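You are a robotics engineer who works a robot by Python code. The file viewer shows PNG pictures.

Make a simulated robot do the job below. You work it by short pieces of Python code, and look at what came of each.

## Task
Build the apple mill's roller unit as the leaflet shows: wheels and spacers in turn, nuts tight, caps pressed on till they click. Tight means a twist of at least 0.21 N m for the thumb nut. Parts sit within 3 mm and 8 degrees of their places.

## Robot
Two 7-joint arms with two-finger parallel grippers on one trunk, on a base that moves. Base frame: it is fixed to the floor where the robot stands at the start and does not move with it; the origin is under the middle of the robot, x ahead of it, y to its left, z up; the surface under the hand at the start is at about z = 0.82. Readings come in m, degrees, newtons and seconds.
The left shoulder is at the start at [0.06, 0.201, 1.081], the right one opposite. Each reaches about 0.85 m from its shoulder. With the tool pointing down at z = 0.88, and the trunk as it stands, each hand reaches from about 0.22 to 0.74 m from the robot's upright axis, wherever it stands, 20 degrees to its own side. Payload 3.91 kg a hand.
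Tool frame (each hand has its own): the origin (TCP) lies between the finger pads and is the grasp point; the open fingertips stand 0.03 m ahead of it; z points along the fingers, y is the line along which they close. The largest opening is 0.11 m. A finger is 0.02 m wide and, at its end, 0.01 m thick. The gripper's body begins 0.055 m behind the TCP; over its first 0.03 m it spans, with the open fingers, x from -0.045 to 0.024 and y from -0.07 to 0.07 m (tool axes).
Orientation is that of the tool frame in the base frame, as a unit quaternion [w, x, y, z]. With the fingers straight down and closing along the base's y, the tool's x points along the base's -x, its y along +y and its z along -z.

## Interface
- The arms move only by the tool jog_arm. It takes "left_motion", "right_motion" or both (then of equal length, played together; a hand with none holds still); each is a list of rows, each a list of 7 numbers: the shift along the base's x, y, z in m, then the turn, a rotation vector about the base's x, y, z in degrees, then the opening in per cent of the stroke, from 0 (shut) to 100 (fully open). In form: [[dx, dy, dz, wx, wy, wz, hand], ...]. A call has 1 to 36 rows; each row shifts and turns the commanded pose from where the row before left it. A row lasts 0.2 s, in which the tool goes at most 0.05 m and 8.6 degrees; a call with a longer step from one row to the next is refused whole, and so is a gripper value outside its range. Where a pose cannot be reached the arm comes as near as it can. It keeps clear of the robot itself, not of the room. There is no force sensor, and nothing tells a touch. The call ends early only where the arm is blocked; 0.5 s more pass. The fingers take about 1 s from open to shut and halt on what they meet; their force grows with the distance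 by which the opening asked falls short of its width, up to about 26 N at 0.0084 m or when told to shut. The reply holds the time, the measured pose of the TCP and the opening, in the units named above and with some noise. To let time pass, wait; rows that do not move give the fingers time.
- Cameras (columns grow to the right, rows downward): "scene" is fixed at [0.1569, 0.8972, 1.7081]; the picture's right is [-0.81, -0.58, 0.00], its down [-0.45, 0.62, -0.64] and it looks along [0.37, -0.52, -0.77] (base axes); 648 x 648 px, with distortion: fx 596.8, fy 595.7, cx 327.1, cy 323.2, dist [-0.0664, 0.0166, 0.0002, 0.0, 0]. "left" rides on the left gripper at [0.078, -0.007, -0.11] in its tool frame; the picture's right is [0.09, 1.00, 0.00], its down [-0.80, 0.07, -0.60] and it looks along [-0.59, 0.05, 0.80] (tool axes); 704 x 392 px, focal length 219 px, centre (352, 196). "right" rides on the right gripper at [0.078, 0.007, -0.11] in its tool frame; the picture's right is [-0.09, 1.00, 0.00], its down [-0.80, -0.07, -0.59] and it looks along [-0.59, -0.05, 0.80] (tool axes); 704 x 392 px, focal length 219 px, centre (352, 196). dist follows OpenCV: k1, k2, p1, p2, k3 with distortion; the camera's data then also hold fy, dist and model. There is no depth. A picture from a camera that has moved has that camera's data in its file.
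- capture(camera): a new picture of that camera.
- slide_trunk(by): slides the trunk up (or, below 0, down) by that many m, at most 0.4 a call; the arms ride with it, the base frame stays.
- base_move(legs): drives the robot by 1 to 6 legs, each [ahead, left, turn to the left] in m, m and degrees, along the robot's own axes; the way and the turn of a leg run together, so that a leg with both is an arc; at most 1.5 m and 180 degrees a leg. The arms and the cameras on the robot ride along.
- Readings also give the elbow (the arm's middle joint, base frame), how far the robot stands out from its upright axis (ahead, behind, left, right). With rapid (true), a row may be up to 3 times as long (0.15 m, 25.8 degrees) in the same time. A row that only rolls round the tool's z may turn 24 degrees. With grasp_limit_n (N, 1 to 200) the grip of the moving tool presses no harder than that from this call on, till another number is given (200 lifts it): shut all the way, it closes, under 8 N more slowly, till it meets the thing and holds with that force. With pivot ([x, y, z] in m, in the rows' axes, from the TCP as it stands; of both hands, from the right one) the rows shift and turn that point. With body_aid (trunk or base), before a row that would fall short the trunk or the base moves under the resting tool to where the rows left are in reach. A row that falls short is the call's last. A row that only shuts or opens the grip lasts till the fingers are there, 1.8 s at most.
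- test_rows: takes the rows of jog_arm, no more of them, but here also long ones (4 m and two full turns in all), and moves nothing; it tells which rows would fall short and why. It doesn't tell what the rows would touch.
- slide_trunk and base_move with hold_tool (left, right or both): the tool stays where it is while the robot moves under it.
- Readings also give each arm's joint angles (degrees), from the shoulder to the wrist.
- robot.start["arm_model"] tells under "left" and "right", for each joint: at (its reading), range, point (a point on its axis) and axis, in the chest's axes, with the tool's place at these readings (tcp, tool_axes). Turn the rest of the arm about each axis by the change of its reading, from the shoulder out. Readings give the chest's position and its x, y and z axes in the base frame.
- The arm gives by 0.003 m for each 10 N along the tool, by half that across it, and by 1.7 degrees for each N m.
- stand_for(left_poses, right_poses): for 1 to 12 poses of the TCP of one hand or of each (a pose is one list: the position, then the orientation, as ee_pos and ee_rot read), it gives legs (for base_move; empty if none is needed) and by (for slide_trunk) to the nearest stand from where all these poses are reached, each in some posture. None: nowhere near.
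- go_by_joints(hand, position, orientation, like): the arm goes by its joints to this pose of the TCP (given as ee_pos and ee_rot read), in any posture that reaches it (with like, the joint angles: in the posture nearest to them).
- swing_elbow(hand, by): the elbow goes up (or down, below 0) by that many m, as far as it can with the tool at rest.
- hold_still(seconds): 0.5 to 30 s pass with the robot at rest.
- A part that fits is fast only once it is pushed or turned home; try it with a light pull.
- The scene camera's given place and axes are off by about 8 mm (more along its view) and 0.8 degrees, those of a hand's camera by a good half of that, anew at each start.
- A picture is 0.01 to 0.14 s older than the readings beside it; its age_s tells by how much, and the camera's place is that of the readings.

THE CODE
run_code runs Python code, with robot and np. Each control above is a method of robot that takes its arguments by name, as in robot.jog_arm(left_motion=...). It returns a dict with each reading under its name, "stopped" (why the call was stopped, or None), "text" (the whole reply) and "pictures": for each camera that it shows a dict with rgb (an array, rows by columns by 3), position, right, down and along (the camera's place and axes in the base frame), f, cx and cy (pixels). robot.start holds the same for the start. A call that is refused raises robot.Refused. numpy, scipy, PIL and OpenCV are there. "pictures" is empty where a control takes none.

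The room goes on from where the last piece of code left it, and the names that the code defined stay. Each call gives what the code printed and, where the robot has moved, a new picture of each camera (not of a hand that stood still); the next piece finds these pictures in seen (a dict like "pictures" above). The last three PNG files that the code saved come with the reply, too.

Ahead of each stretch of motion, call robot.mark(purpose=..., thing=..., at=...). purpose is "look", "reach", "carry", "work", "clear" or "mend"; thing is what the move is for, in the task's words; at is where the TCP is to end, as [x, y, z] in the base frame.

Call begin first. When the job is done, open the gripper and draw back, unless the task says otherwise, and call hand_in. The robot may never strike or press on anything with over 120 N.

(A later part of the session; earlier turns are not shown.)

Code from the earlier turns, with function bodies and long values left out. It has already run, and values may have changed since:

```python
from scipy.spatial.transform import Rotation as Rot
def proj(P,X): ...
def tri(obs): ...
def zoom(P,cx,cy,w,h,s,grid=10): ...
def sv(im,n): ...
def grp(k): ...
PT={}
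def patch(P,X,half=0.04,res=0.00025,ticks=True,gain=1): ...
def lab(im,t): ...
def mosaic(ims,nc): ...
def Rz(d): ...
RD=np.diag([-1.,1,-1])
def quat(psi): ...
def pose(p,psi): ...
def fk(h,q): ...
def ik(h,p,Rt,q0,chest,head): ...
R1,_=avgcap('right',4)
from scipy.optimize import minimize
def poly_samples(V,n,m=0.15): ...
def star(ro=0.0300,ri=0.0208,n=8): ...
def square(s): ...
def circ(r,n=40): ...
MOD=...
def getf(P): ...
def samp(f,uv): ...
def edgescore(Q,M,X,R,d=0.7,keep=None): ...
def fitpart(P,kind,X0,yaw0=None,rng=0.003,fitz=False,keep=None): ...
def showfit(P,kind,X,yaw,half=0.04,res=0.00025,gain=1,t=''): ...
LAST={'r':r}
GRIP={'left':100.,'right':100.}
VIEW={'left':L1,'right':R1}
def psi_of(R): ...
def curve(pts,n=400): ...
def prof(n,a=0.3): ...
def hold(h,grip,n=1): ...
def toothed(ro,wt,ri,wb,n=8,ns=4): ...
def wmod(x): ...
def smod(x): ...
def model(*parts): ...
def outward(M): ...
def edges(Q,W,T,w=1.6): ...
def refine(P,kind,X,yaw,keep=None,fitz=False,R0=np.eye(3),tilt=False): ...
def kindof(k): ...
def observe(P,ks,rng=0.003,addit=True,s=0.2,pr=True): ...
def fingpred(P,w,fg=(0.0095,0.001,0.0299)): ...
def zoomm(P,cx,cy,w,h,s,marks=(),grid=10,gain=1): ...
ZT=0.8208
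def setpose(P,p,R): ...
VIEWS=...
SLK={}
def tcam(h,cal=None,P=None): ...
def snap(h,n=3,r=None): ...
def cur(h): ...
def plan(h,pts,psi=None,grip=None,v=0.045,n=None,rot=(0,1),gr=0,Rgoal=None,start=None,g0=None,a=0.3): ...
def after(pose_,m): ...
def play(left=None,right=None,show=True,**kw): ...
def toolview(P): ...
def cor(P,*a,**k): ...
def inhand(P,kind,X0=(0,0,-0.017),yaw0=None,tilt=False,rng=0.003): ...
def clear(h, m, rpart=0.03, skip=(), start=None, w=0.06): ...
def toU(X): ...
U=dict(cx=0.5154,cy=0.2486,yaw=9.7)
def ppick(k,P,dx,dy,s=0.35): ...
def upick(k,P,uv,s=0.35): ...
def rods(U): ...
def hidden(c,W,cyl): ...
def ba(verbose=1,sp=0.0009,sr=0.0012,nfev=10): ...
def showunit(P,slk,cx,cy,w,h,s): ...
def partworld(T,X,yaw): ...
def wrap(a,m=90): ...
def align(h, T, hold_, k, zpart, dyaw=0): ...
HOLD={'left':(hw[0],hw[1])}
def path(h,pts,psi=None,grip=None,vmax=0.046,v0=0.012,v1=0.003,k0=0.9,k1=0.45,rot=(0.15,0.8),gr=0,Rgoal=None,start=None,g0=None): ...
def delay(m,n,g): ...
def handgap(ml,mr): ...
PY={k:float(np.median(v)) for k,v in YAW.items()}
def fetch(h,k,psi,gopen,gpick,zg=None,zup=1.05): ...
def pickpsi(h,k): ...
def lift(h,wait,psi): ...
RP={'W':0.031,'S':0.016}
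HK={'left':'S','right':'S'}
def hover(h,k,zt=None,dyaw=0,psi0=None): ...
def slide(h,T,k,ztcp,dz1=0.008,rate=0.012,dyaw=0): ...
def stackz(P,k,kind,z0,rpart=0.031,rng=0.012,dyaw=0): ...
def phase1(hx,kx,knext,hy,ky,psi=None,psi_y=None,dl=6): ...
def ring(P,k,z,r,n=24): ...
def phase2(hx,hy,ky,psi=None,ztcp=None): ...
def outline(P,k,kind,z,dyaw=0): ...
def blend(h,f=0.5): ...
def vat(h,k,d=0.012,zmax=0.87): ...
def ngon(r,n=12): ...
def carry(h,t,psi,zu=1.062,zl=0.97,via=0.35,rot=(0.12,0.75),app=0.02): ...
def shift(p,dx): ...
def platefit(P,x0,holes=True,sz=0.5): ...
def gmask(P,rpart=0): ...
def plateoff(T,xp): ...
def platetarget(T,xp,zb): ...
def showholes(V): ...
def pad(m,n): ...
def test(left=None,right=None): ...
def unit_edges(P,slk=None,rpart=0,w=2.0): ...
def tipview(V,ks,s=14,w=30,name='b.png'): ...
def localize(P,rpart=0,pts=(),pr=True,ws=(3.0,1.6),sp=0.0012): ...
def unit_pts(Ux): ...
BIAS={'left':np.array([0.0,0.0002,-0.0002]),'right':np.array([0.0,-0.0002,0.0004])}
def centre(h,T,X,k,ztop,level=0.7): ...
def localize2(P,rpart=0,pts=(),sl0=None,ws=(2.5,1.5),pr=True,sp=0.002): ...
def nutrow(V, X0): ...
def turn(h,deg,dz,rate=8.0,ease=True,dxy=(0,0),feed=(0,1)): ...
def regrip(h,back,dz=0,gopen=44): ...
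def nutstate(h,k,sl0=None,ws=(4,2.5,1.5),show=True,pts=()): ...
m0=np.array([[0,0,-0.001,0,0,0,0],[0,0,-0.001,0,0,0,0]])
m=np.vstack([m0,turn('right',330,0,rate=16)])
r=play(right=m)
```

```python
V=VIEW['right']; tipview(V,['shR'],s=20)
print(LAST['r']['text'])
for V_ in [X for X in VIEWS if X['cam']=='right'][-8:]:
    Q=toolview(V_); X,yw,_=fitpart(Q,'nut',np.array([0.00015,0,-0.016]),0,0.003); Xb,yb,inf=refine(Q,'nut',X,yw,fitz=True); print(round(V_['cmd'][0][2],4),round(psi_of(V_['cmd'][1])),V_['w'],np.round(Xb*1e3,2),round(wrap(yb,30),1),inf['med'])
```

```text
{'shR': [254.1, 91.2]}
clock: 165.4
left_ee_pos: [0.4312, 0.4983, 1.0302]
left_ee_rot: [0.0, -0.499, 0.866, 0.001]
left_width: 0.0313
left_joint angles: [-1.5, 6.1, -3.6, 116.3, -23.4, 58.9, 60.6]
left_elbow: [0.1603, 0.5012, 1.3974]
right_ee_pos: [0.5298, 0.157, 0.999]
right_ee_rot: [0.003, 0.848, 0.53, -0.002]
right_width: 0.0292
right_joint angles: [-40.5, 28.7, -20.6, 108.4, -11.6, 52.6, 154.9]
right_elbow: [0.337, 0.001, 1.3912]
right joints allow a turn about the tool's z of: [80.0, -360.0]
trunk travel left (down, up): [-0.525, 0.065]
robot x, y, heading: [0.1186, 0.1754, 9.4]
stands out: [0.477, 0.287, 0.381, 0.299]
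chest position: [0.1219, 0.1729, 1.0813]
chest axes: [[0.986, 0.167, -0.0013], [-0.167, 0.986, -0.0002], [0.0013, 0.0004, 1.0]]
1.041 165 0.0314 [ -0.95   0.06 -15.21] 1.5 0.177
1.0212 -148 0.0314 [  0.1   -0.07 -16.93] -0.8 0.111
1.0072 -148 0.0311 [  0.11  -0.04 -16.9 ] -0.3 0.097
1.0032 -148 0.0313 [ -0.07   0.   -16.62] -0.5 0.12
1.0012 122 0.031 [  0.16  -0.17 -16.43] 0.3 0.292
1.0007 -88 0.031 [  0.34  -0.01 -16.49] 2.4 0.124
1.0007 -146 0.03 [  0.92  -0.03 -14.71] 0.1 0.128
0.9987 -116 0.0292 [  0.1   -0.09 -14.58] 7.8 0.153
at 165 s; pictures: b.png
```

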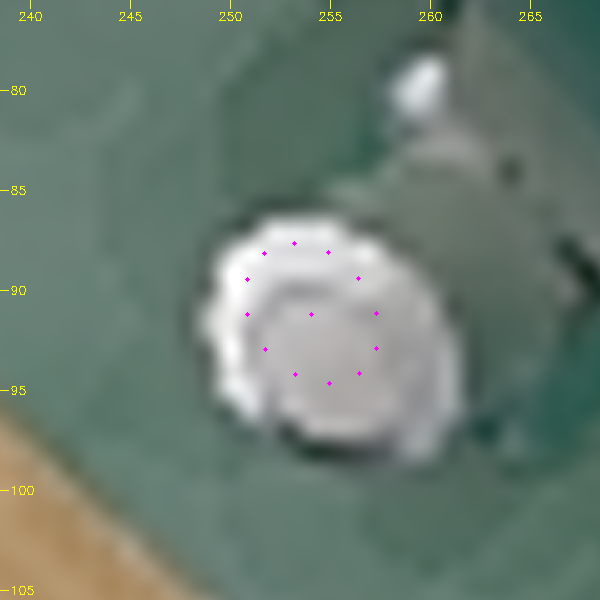

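```python
T,Y,yw=nutstate('right','postR',np.r_[0,0,0.001,0,0,0],ws=(3,1.5),pts=[(PT['shR'],np.array([254.7,93.5]),0.25)],show=False)
print(T[0],T[0]+T[1]@RD@np.array([0.1,-0.09,-14.58])/1e3-PT['postR'])
```

```text
loc right [ 0.26 -0.55  2.19] [-0.17  0.46 -0.12] n 49 med 0.1 sd [0.49 0.14 0.75] 0.17
nut in hand [  0.15  -0.1  -14.67] yaw 7.8 0.149
nut top on the stud axis 0.9865 side off [ 0.26 -0.16] | psi true -115.88 cmd -115.77 nut yaw -108.0
[0.5308 0.1573 1.0007] [ 0.0001 -0.0004  0.0075]
at 165 s; pictures: none, as the robot has not moved
```

```python
sl_=SLK[id(VIEW['right'])]
robot.mark(purpose="work",thing="thumb nut",at=cur('right')[0].tolist())
r=play(right=turn('right',40,0,rate=10)); T,Y,yw=nutstate('right','postR',sl_*0.7,ws=(5,3,1.5)); tipview(VIEW['right'],['shL','shR'])
print(r['right_ee_rot'])
```

```text
right n 5 t 166.7 p [0.5305 0.1578 0.9985] psi -155.77 w 0.0292 cam [-0.8 -1.   2.3] [ 0.01  0.33 -0.04] rd [-1.  -0.4  0.4] q [-63.6, 38.6, -53.2, 108.4, 13.4, 52.8, 172.4] cz 1.0811
loc right [-1.03 -0.2   1.5 ] [ 0.05  0.28 -0.09] n 91 med 0.09 sd [0.45 0.43 0.28] 0.11
nut in hand [  0.15  -0.05 -14.73] yaw 7.7 0.113
nut top on the stud axis 0.9869 side off [-0.14  0.4 ] | psi true -155.86 cmd -155.77 nut yaw -148.1
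{'shL': [148.4, 155.5], 'shR': [233.5, 167.9]}
[0.0, 0.978, 0.209, 0.0]
at 167 s; pictures: scene, right, a.png, b.png
```

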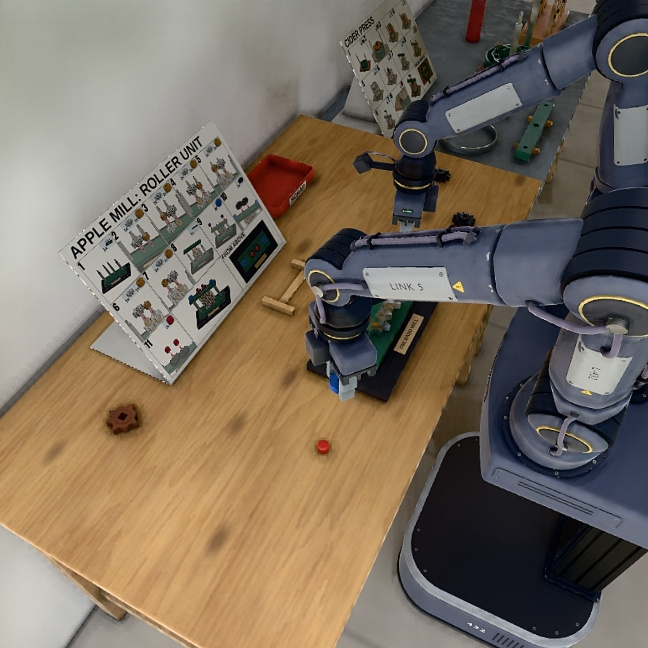

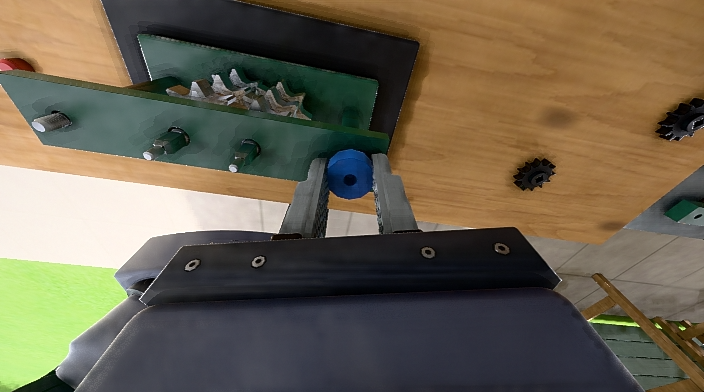

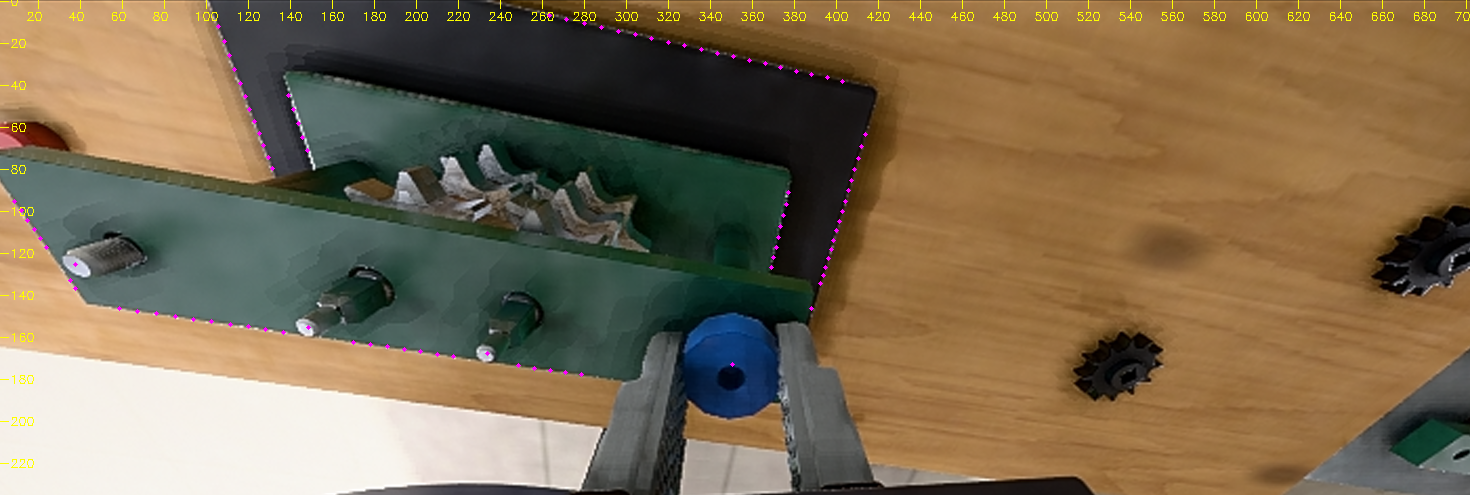

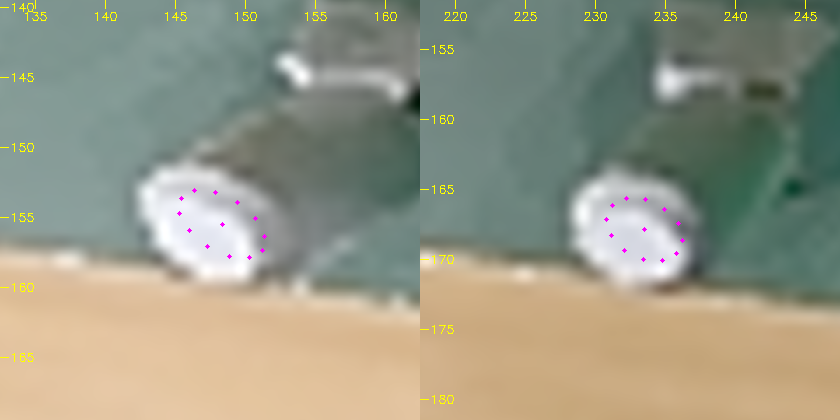

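```python
m=regrip('right',360); print(len(m),test(right=m))
robot.mark(purpose="work",thing="thumb nut",at=cur('right')[0].tolist())
r=play(right=m); T,Y,yw=nutstate('right','postR',np.r_[0,0,0.001,0,0,0],ws=(5,3,1.5),show=False); Vb1=VIEW['right']
m=np.vstack([[[0,0,-0.0007,0,0,0,0]],turn('right',315,0,rate=16)]); print(test(right=m))
r=play(right=m); T,Y,yw=nutstate('right','postR',np.r_[0,0,0.001,0,0,0],ws=(5,3,1.5)); tipview(VIEW['right'],['shR'],s=12)
```

```text
20 every row is in reach
right n 20 t 172.6 p [0.5305 0.1578 0.9985] psi -155.77 w 0.029 cam [-0.5 -1.8  1.6] [ 0.03 -0.11  0.14] rd [-0.6  0.9  0.4] q [-5.0, 29.3, 24.6, 108.7, -35.3, 59.4, -144.7] cz 1.0827
loc right [-0.46 -0.25  1.54] [ 0.12 -0.05  0.02] n 94 med 0.08 sd [0.39 0.47 0.28] 0.1
nut in hand [  0.15  -0.02 -13.83] yaw 6.4 0.109
nut top on the stud axis 0.9869 side off [-0.05  0.15] | psi true -155.75 cmd -155.77 nut yaw -149.3
every row is in reach
right n 23 t 177.6 p [0.5305 0.1578 0.9978] psi -110.77 w 0.029 cam [-0.3 -0.7 -0.7] [-0.07  0.03 -0.35] rd [-0.6  0.1  1.4] q [-59.2, 35.5, -46.2, 108.6, 6.9, 51.5, 133.4] cz 1.0822
loc right [-0.42 -0.46  0.76] [ 0.01 -0.01 -0.02] n 45 med 0.08 sd [0.52 0.79 0.86] 0.16
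nut in hand [  0.15  -0.   -13.58] yaw 7.4 0.145
nut top on the stud axis 0.9857 side off [-0.16  0.08] | psi true -110.79 cmd -110.77 nut yaw -103.4
{'shR': [263.0, 85.0]}
at 178 s; pictures: scene, right, a.png, b.png
```

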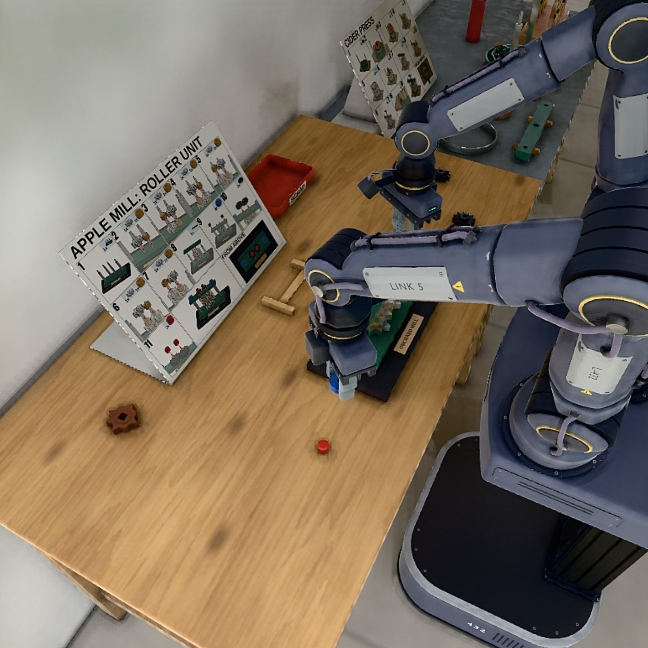

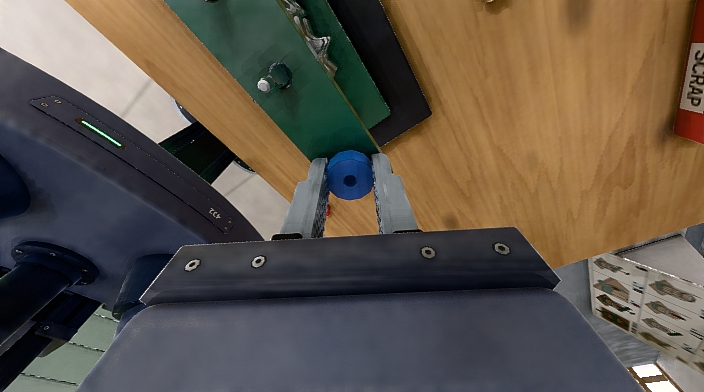

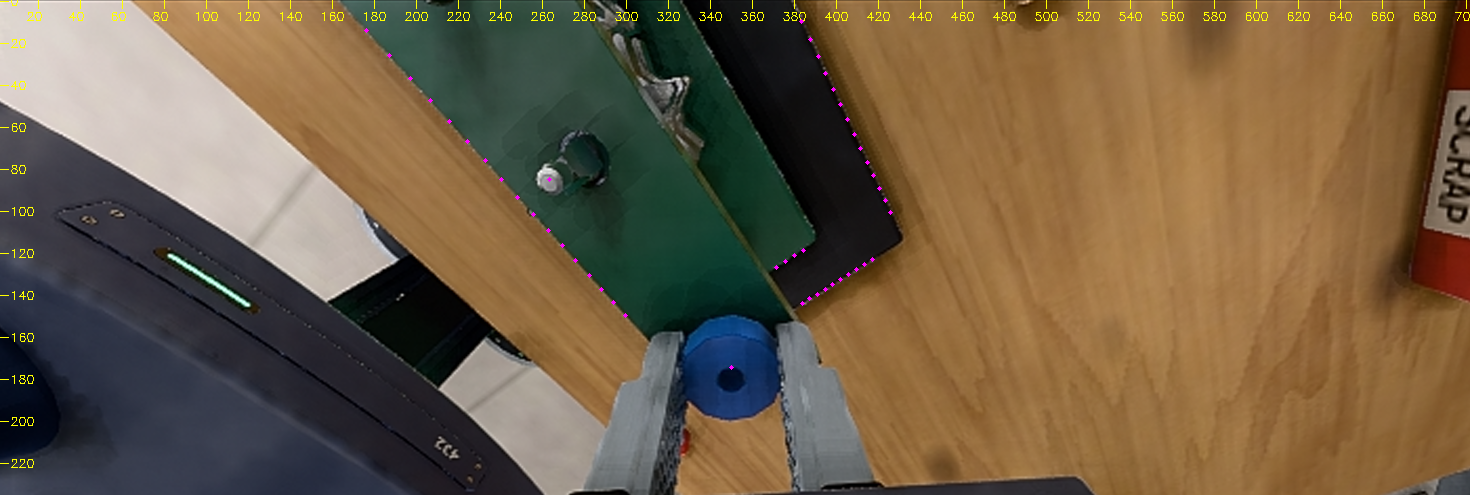

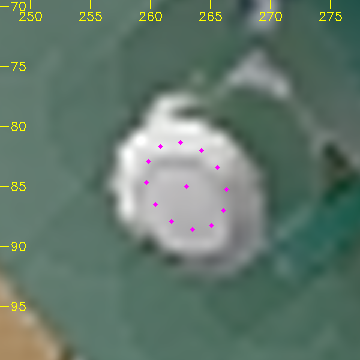

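```python
robot.mark(purpose="work",thing="thumb nut",at=cur('right')[0].tolist())
r=play(right=regrip('right',315)); T,Y,yw=nutstate('right','postR',np.r_[0,0,0.001,0,0,0],ws=(5,3,1.5),show=False)
m=turn('right',315,0,rate=16); assert 'every row' in test(right=m)
r=play(right=m); T,Y,yw=nutstate('right','postR',np.r_[0,0,0.001,0,0,0],ws=(5,3,1.5),show=False)
```

```text
right n 18 t 183.0 p [0.5305 0.1578 0.9978] psi -155.77 w 0.029 cam [1.  0.6 1.2] [0.21 0.04 0.21] rd [-0.4  0.3  1.9] q [-4.7, 29.3, 24.8, 108.7, -35.2, 59.4, -145.0] cz 1.0819
loc right [-0.13 -0.13  1.5 ] [ 0.27 -0.02  0.16] n 94 med 0.07 sd [0.39 0.5  0.3 ] 0.11
nut in hand [  0.15   0.01 -13.6 ] yaw -8.2 0.147
nut top on the stud axis 0.9858 side off [-0.05  0.15] | psi true -155.61 cmd -155.77 nut yaw -163.9
right n 22 t 188.2 p [0.5305 0.1578 0.9978] psi -110.77 w 0.029 cam [-0.7  0.9 -0.2] [0.01 0.2  0.25] rd [-0.4  0.4  0.9] q [-58.4, 35.2, -45.3, 108.5, 6.4, 51.6, 133.3] cz 1.0816
loc right [-0.69  0.16  0.16] [0.09 0.01 0.17] n 45 med 0.1 sd [0.51 0.83 0.86] 0.18
nut in hand [  0.15   0.09 -13.61] yaw -8.1 0.125
nut top on the stud axis 0.9843 side off [-0.56  0.27] | psi true -110.60 cmd -110.77 nut yaw -118.6
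at 188 s; pictures: scene
```

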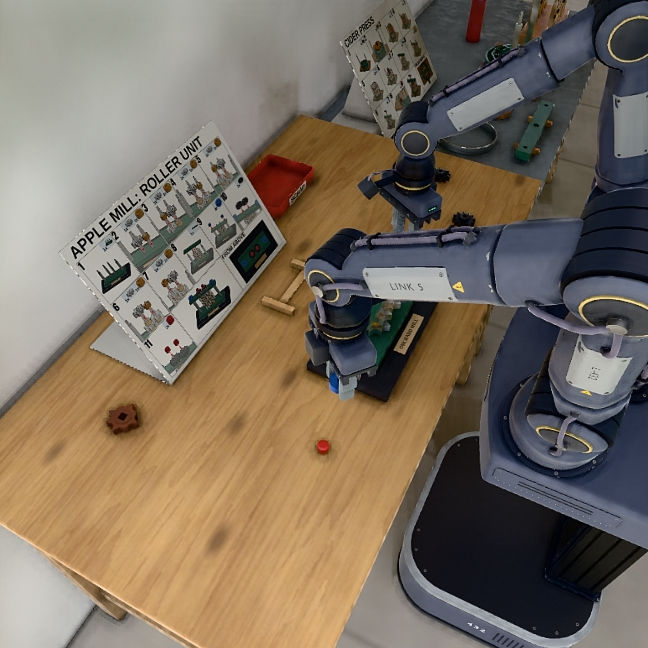

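```python
robot.mark(purpose="work",thing="thumb nut",at=cur('right')[0].tolist())
r=play(right=regrip('right',315),grasp_limit_n=13); T,Y,yw=nutstate('right','postR',np.r_[0,0,0.001,0,0,0],ws=(5,3,1.5),show=False)
def stroke(h,k,deg,rate=12):
    y0=nutrow(VIEW[h],HOLD[h][0])[1]; r=play(**{h:turn(h,deg,0,rate=rate)})
    T,Y,yw=nutstate(h,k,np.r_[0,0,0.0005,0,0,0],ws=(5,3,1.5),show=False); V=VIEW[h]
    q=r[h+'_ee_rot']; pr_=psi_of(Rot.from_quat(np.roll(q,-1)).as_matrix()); c=psi_of(cur(h)[1])
    lag=[wrap(x-c,360) for x in(psi_of(T[1]),psi_of(V['given'][1]),pr_)]
    print('>>> slip %.1f'%wrap(yw-y0,30),'wrist lag (vision, cam, reading)',np.round(lag,2),'w',r[h+'_width']); return wrap(yw-y0,30),np.mean(lag),r[h+'_width']
for deg in (125,50,50,50):
    s_,lag,w_=stroke('right','postR',deg)
    if abs(s_)>2.5 or lag>0.35 or w_>0.0303: break
```

```text
right n 18 t 193.8 p [0.5305 0.1578 0.9978] psi -155.77 w 0.0291 cam [0.7 0.4 2.7] [0.04 0.07 0.12] rd [1.3 0.4 3. ] q [-4.8, 29.4, 24.9, 108.4, -35.3, 59.8, -144.8] cz 1.0824
loc right [0.13 0.03 2.91] [ 0.12 -0.02  0.03] n 95 med 0.07 sd [0.39 0.47 0.28] 0.1
nut in hand [  0.15   0.06 -15.54] yaw 8.6 0.112
nut top on the stud axis 0.9848 side off [-0.05  0.13] | psi true -155.74 cmd -155.77 nut yaw -147.1
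nut in hand [  0.15   0.06 -15.54] yaw 8.6 0.112
right n 12 t 196.7 p [0.5305 0.1578 0.9978] psi 79.23 w 0.029 cam [ 0.4 -1.   2.1] [-0.13 -0.2  -0.22] rd [-0.8 -1.   1.8] q [-24.4, 27.4, 0.0, 108.5, -23.1, 54.9, -29.9] cz 1.0824
loc right [-1.25 -1.2   1.87] [ 0.12 -0.32 -0.18] n 120 med 0.1 sd [0.8  0.63 0.53] 0.09
nut in hand [  0.15   0.07 -15.19] yaw 6.0 0.223
nut top on the stud axis 0.9828 side off [-0.79  0.24] | psi true 79.05 cmd 79.23 nut yaw 85.0
>>> slip -2.6 wrist lag (vision, cam, reading) [-0.18 -0.22 -0.11] w 0.029
at 197 s; pictures: scene, right
```

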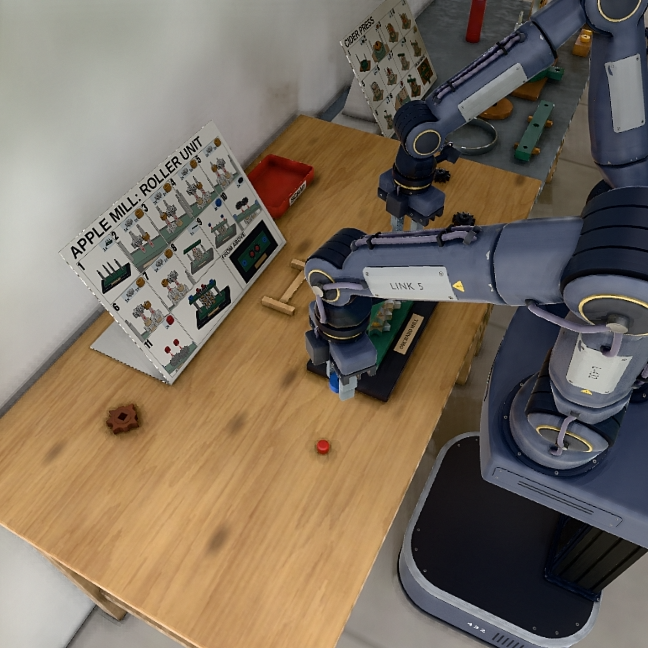

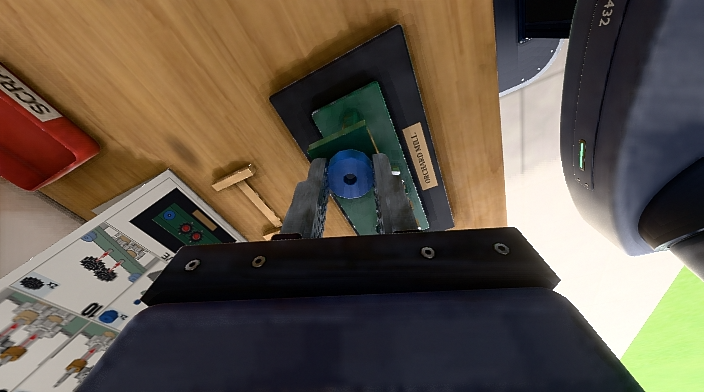

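```python
robot.mark(purpose="work",thing="thumb nut",at=cur('right')[0].tolist())
for deg in (50,50,50,40):
    s_,lag,w_=stroke('right','postR',deg)
    if abs(s_)>4 or lag>0.35 or w_>0.0298: break
sv(zoom(VIEW['right'],350,170,90,80,8),'b.png')
```

```text
nut in hand [  0.15   0.07 -15.19] yaw 6.0 0.223
right n 6 t 198.1 p [0.5305 0.1578 0.9978] psi 29.23 w 0.0303 cam [-0.1  0.4  1.6] [-0.27 -0.02  0.55] rd [-0.3 -0.5  2.3] q [-32.5, 27.9, -10.2, 108.3, -17.6, 53.6, 14.4] cz 1.0824
loc right [-0.15 -0.07  1.59] [-0.08  0.01  0.76] n 165 med 0.09 sd [0.55 0.27 0.34] 0.06
nut in hand [  0.15  -0.1  -17.02] yaw 12.2 0.168
nut top on the stud axis 0.9827 side off [-0.03  0.07] | psi true 29.99 cmd 29.23 nut yaw 42.2
>>> slip 6.2 wrist lag (vision, cam, reading) [0.76 0.55 0.56] w 0.0303
at 198 s; pictures: scene, right, b.png
```

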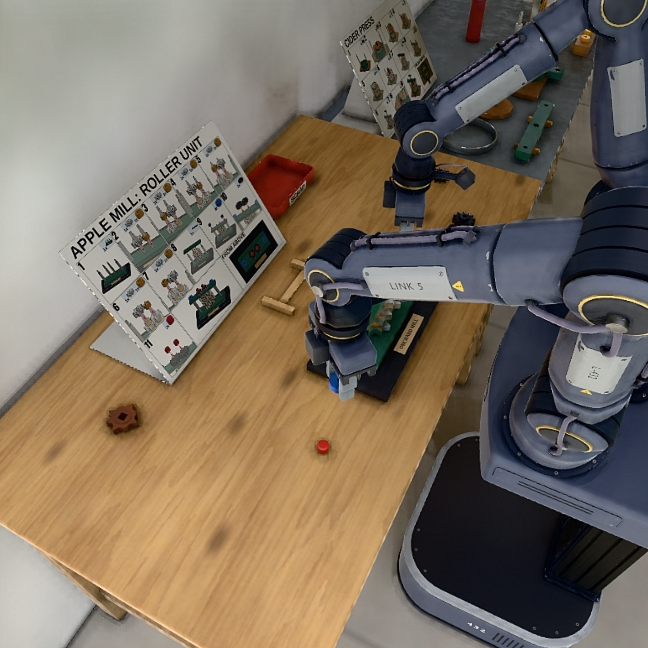

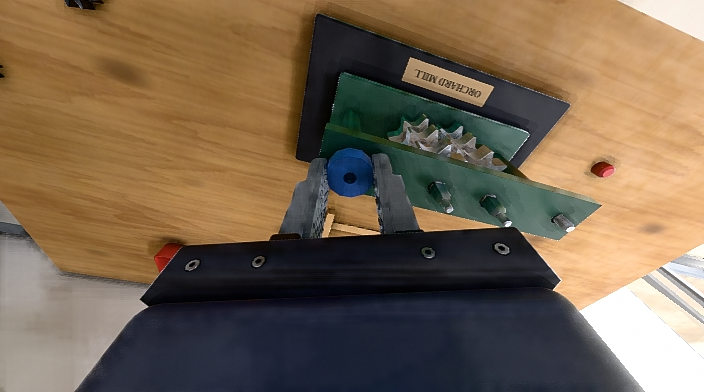

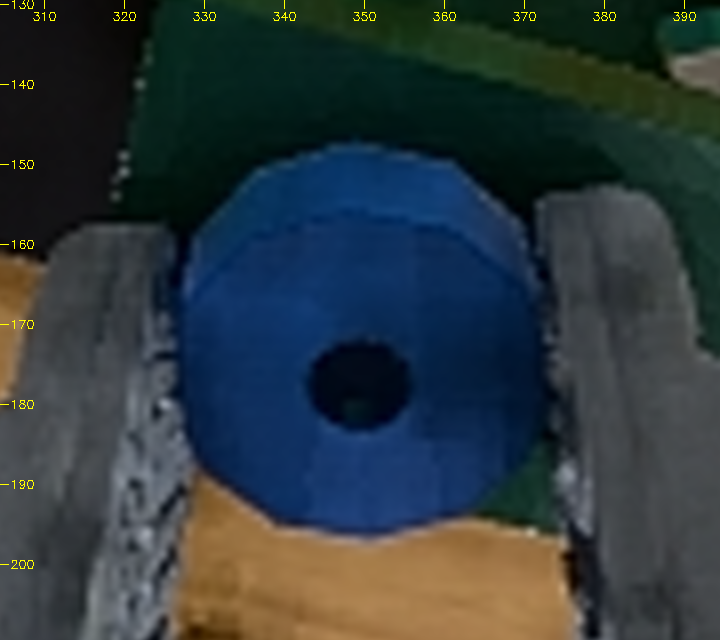

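```python
Va_=VIEW['right']; Ta=T
robot.mark(purpose="clear",thing="thumb nut",at=cur('right')[0].tolist())
r=play(right=hold('right',44)); T,Y,yw=nutstate('right','postR',SLK[id(Va_)],ws=(4,2.5,1.5),show=False)
print('spring-back',psi_of(Ta[1])-psi_of(T[1]),'deg =',(psi_of(Ta[1])-psi_of(T[1]))/1.7,'N m')
# the gears, from the close pictures taken at the nut
Vg2=vat('right','nutR')[0]; Vg1=[X for X in VIEWS if X['cam']=='right' and abs(X['cmd'][0][2]-1.041)<0.002][0]
def gam(P,g=0.55):
    Q=dict(P.get('raw',P)); Q['rgb']=(255*(Q['f32']/255)**g).astype(np.uint8); return Q
ims=[patch(gam(Vg2),np.r_[0.6605,-0.2500,z],0.035,0.00015) for z in(0.831,0.837)]+[patch(gam(Vg1),np.r_[PT['G1'][:2],z],0.035,0.00015) for z in(0.831,)]
sv(np.hstack(ims),'a.png'); sv(np.hstack([zoom(gam(Vg2),510,104,120,110,7),zoom(gam(Vg1),424,118,60,55,14)]),'b.png')
```

```text
right n 1 t 199.9 p [0.5305 0.1578 0.9978] psi 29.23 w 0.0488 cam [-0.7  0.9  0.9] [-0.23  0.01 -0.07] rd [ 0.2 -0.2  0.8] q [-32.5, 28.0, -10.4, 108.5, -17.6, 53.4, 15.0] cz 1.0824
loc right [-0.33 -0.33  0.38] [-0.17  0.19 -0.  ] n 170 med 0.11 sd [0.61 0.27 0.33] 0.06
nut in hand [  0.15  -0.06 -14.5 ] yaw 14.5 0.188
nut top on the stud axis 0.9835 side off [ 0.02 -0.04] | psi true 29.23 cmd 29.23 nut yaw 43.7
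spring-back -184.9717736966147 deg = -108.806925703891 N m
at 200 s; pictures: scene, right, a.png, b.png
```

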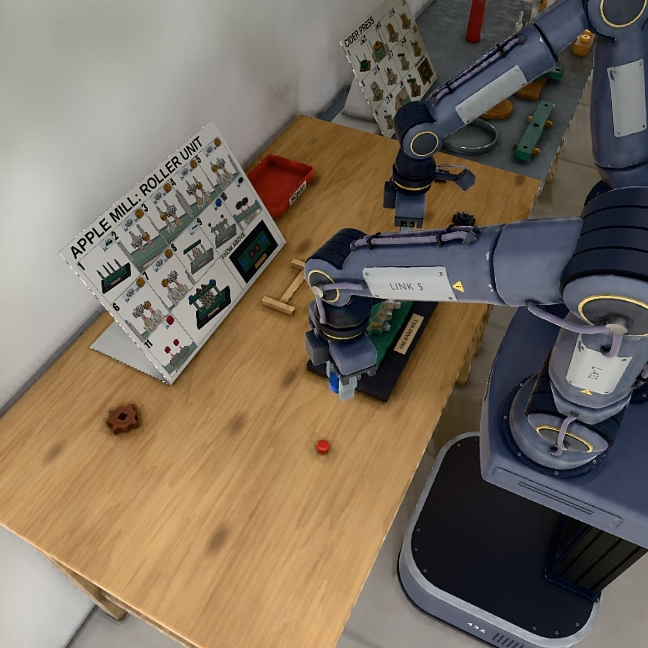

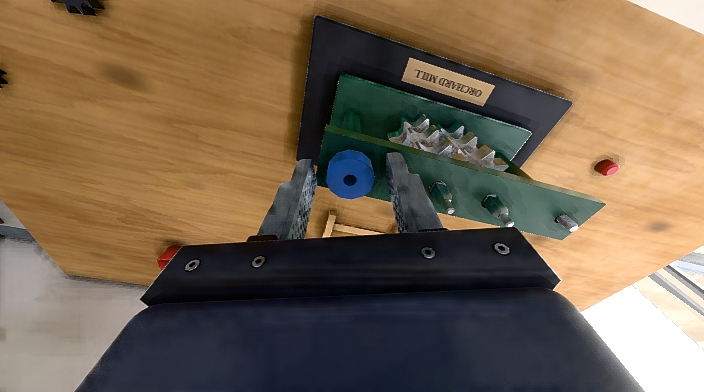

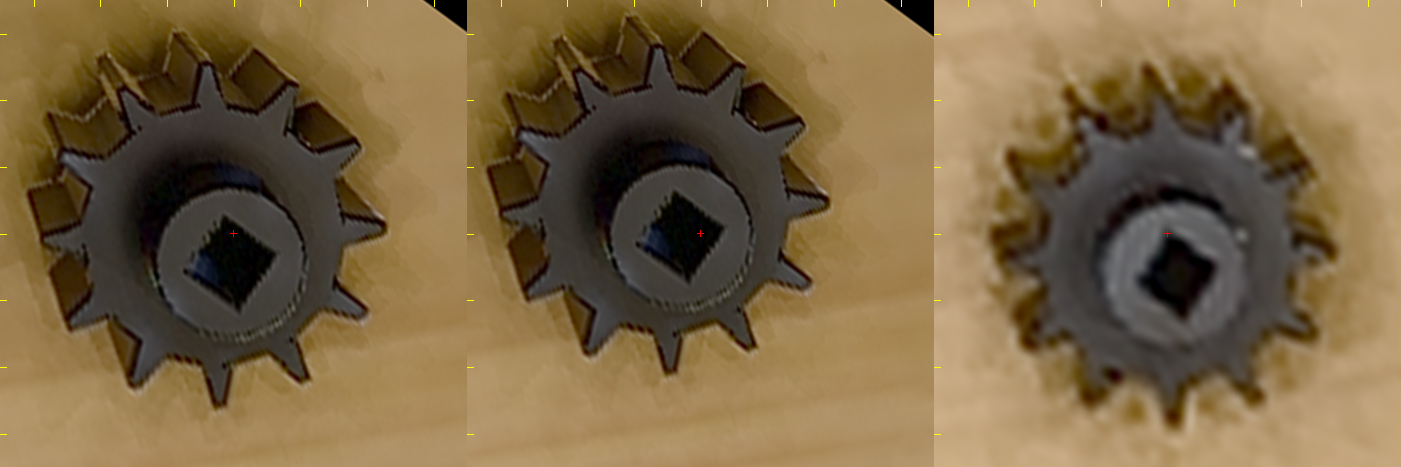

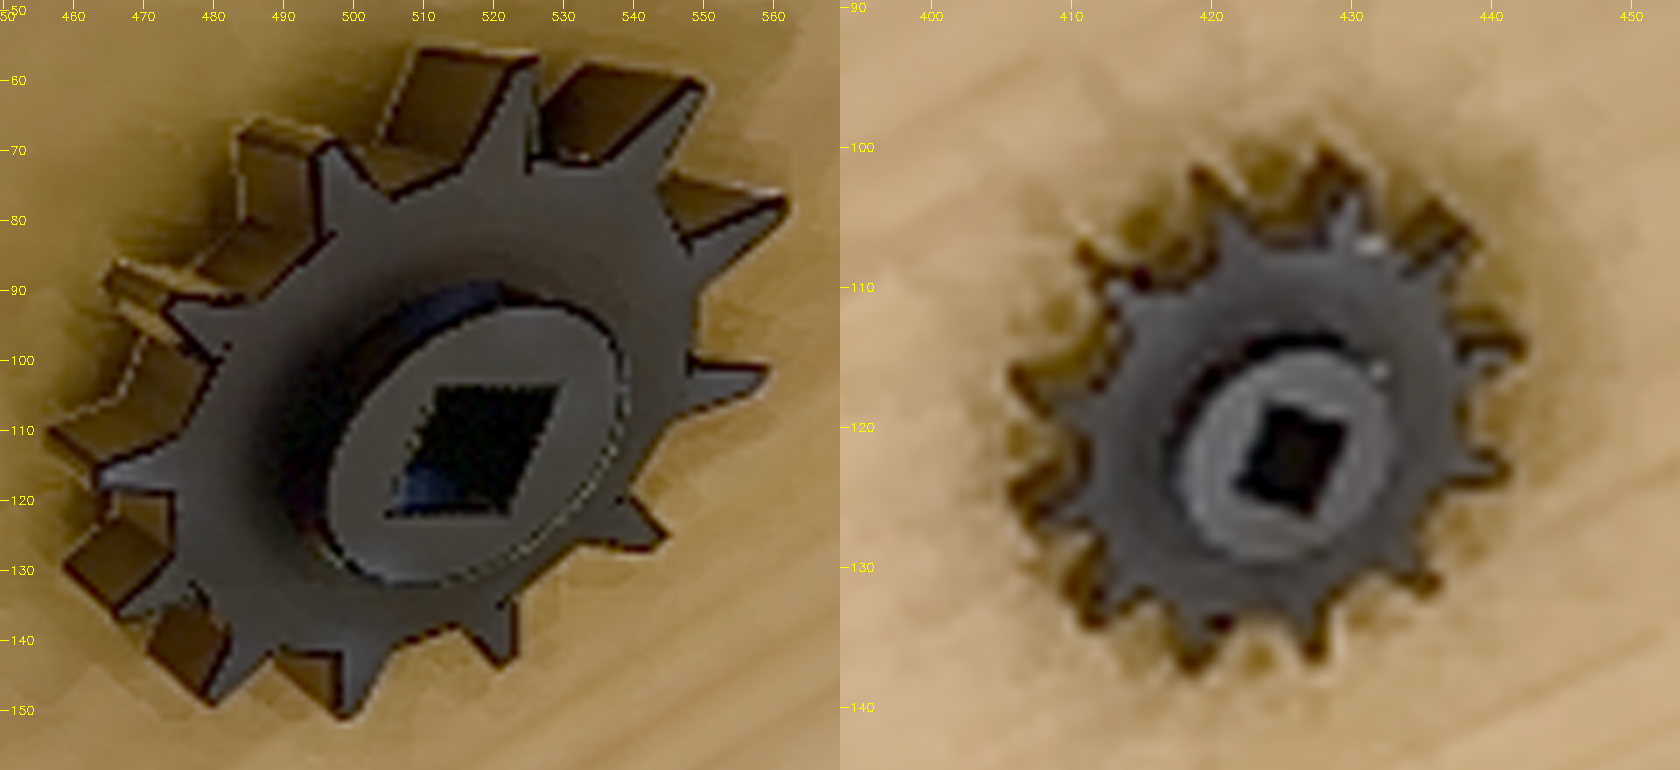

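```python
def rot2(p,a): R=Rz(a)[:2,:2]; return p[0]@R.T,p[1]@R.T
def gmod(x): return model((rot2(toothed(x[0]/1e3,0.0005,x[1]/1e3,x[2]/1e3,12,3),x[6]),-x[3]/1e3),(poly_samples(square(x[4]/1e3),12,0.17),0),(circ(x[5]/1e3,36),0))
Q=cor(Vg2); X0=np.array([0.6605-0.0003,-0.2500+0.003,0.837])
x0=np.array([0,0,54.5/3,25.8,19.5,2.0,7,9.6,11,7.5,0])
def fg(x): return -edgescore(Q,gmod(x[3:10]),X0+[x[0]/1e3,x[1]/1e3,x[10]/1e3],Rz(x[2]*3))
best=None
for dz in (-2,0,2):
  for dh in (5.5,7):
    x=x0.copy(); x[6]=dh; x[10]=dz; d=X0-Q['position']; x[:2]+=dz*d[:2]/d[2]
    o=minimize(fg,x,method='Powell',bounds=[(a-r_,a+r_) for a,r_ in zip(x,[2,2,1,1,1,.8,1.5,1,1,3,0.01])])
    print(np.round(o.x,2),round(o.fun,3))
    if best is None or o.fun<best.fun: best=o
x=best.x; MOD['G']=gmod(x[3:10]); XG2=X0+[x[0]/1e3,x[1]/1e3,x[10]/1e3]
sv(zoomm(gam(Vg2),510,104,120,110,8,proj(Q,MOD['G'][0]@Rz(x[2]*3).T+XG2)),'a.png')
print([tri([(cor(Vg2),(516.8,113)),(cor(R1),proj(cor(R1),np.r_[PT['G2'][:2],0.8346]+[0.0023,-0.0057,0])[0])])])
```

```text
[-1.4  -0.91 18.22 26.8  19.75  2.46  5.91  9.91 10.7   7.13 -1.99] -1.75
[-1.45 -0.92 18.35 26.68 19.77  2.44  5.96  9.9  10.7   6.68 -2.01] -1.747
[-0.09 -0.08 18.18 26.48 19.24  2.43  5.84  9.75 10.53  7.26 -0.01] -1.749
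[-0.11  0.01 17.85 26.24 19.35  2.35  5.75  9.94 10.51  8.38 -0.01] -1.751
[ 1.26  0.87 18.22 25.76 19.06  2.32  5.62  9.75 10.33  7.28  2.01] -1.747
[ 1.28  0.82 17.8  26.04 18.88  2.37  5.68  9.65 10.34  8.33  1.99] -1.753
[(array([ 0.6609, -0.2467,  0.8386]), [array([0.7752, 0.1587]), array([0.3737, 0.072 ])])]
at 200 s; pictures: a.png
```

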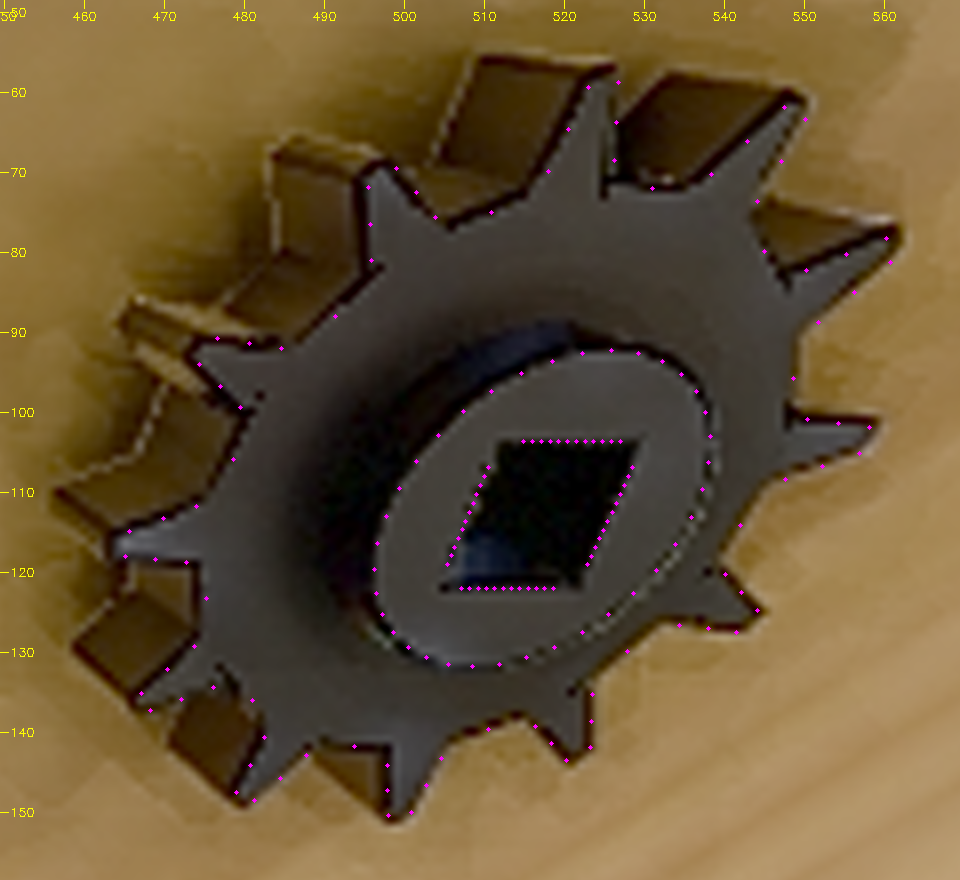

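```python
MOD['G']=gmod([26.4,19.3,2.4,5.9,9.8,10.55,7.5]); RP['G']=0.028
for k,P,X0 in (('G2',Vg2,np.array([0.660,-0.247,0.8365])),('G1',Vg1,np.array([0.534,-0.132,0.8365]))):
    X,yw,sc=fitpart(P,'G',X0,54.5,0.003); X,yw,inf=refine(P,'G',X,yw); Xb,_,ib=refine(P,'G',X,yw,fitz=True); print(k,X,yw,inf,Xb); PT[k]=X; PY[k]=yw
Q=cor(Vg2); d=Q['position']-PT['G2']; d[2]=0; d/=np.linalg.norm(d); M0=tuple(a[MOD['G'][2]==0] for a in MOD['G']); kp=((M0[0]@Rz(PY['G2']).T)@d)>0.012
hs=np.arange(0.005,0.014,0.0002); print('teeth thick',hs[np.argmax([edgescore(Q,M0,PT['G2']-[0,0,h],Rz(PY['G2']),0.5,kp) for h in hs])])
psiG=U['yaw']+90-7.5; psi_pick=psiG+wrap(PY['G2']-U['yaw']+1); print(psiG,psi_pick)
mx,g=fetch('right','G2',psi_pick,44,66,zg=ZT+0.0315); mx=mx[1:]
X=np.array([0.0003,-0.0002,-0.0172]); HOLD['left']=(X,0); psi=122
t=np.r_[PT['postL'][:2]-(Rz(psi)@X)[:2],0.985+0.0345]-BIAS['left']; p=cur('left')[0]
my=path('left',[np.r_[0.4*p[:2]+0.6*t[:2],1.052],np.r_[t[:2],1.052],t+[0,0,0.015],t],psi,k1=0.38,rot=(0.0,0.8)); my=delay(my,5,0)
tx=test(my,mx); print(clear('right',mx,0,w=0.049),clear('left',my,0.016,w=0.031),handgap(my,mx),tx)
```

```text
G2 [ 0.6598 -0.2472  0.8365] 54.441330533283086 {'med': 0.176, 'n': 164, 'size': array([ 0.02,  0.04, -0.01]), 'tilt': array([-0.,  0.])} [ 0.6598 -0.2472  0.8366]
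G1 [ 0.5308 -0.131   0.8365] 54.37345883956856 {'med': 0.159, 'n': 164, 'size': array([ 0.01, -0.24, -0.17]), 'tilt': array([-0.,  0.])} [ 0.5287 -0.1321  0.8316]
teeth thick 0.012399999999999987
92.03168516053981 47.94133053328309
[ 17.  24.  46.  55.  81. 117. 157. 197. 228. 260. 290. 314. 326. 331. 332. 333. 333.] [140. 140. 140. 140. 140. 125. 108.  96.  85.  73.  61.  49.  39.  34.  29.  22.  16.  11.   9.] [0.36 0.37 0.41 0.45 0.5  0.52 0.55 0.57 0.6  0.63 0.65 0.65 0.64 0.63 0.61 0.61 0.61 0.61 0.61] every row is in reach
at 200 s; pictures: scene
```

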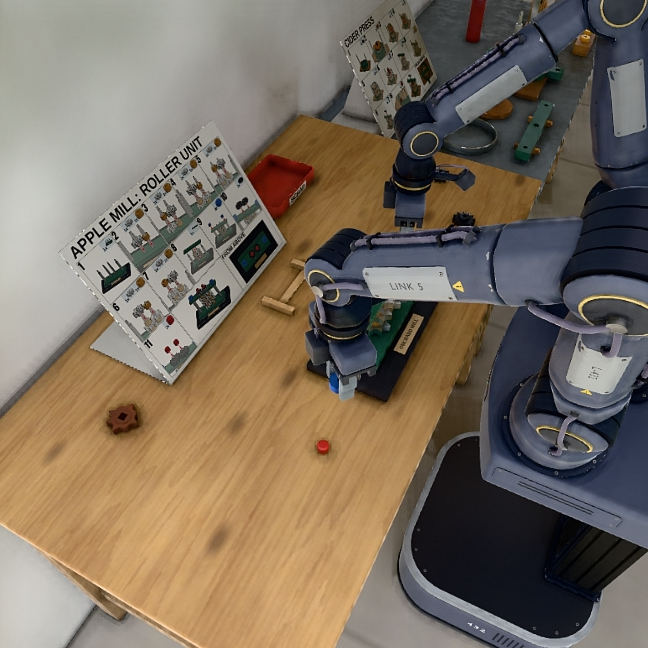

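```python
PT['G2']=np.array([0.6605,-0.2467,0.8378])
mx,g=fetch('right','G2',PY['G2']-7.5,44,66,zg=ZT+0.032); mx=mx[1:]
robot.mark(purpose="reach",thing="gear",at=g.tolist())
r=play(left=my,right=mx); HK['right']='G'
o=inhand(VIEW['right'],'G',(0,0,-0.016),7.5)
V=VIEW['left']; o2=inhand(V,'nut',HOLD['left'][0],0)
T=localize2(V,0.017,ws=(5,3,1.5)); a_=centre('left',T,HOLD['left'][0],'postL',0.99)
sv(showunit(V,SLK[id(V)],352,118,700,236,2.1),'a.png'); tipview(V,['shL','shR'],s=14)
sv(zoom(gam(VIEW['right']),350,170,130,110,6),'c.png')
```

```text
left n 19 t 204.8 p [0.5    0.3386 1.0197] psi 122.00 w 0.0313 cam [ 1.1 -1.1 -1.3] [-0.04  0.04 -0.18] rd [ 0.  -1.2 -1.3] q [-22.8, 24.1, 0.3, 107.9, -21.9, 58.0, 148.4] cz 1.0801
right n 19 t 204.8 p [ 0.6605 -0.2467  0.8528] psi 46.94 w 0.0729 cam [-0.2 -0.7  0.6] [-0.21 -0.09  0.06] rd [-1.3 -1.  -0.1] q [24.9, 44.1, -18.2, 79.0, -5.0, 46.1, -71.1] cz 1.0801
in hand [  1.02  -0.57 -16.  ] 7.85 {'med': 0.204, 'n': 168, 'size': array([ 0.19, -0.17,  0.02]), 'tilt': array([0., 0.])} | free z [  0.61  -0.53 -15.33] 7.85 {'med': 0.191, 'n': 168, 'size': array([ 0.13, -0.2 , -0.02]), 'tilt': array([0., 0.])}
in hand [  0.34  -0.14 -17.2 ] 0.25 {'med': 0.06, 'n': 72, 'size': array([-0.23, -0.08]), 'tilt': array([-0.,  0.])} | free z [  1.52  -0.07 -19.12] 0.25 {'med': 0.061, 'n': 72, 'size': array([ 0.  , -0.01]), 'tilt': array([-0.,  0.])}
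loc left [ 0.08 -0.64 -0.85] [ 0.02 -0.08 -0.15] n 97 med 0.07 sd [0.3  0.75 0.46] 0.12
part off [ 0.08 -0.84 23.06] top z 1.0017 tilt [ 0.02 -0.  ]
{'shL': [403.0, 75.3], 'shR': [463.6, -30.2]}
at 205 s; pictures: scene, right, left, a.png, b.png, c.png
```

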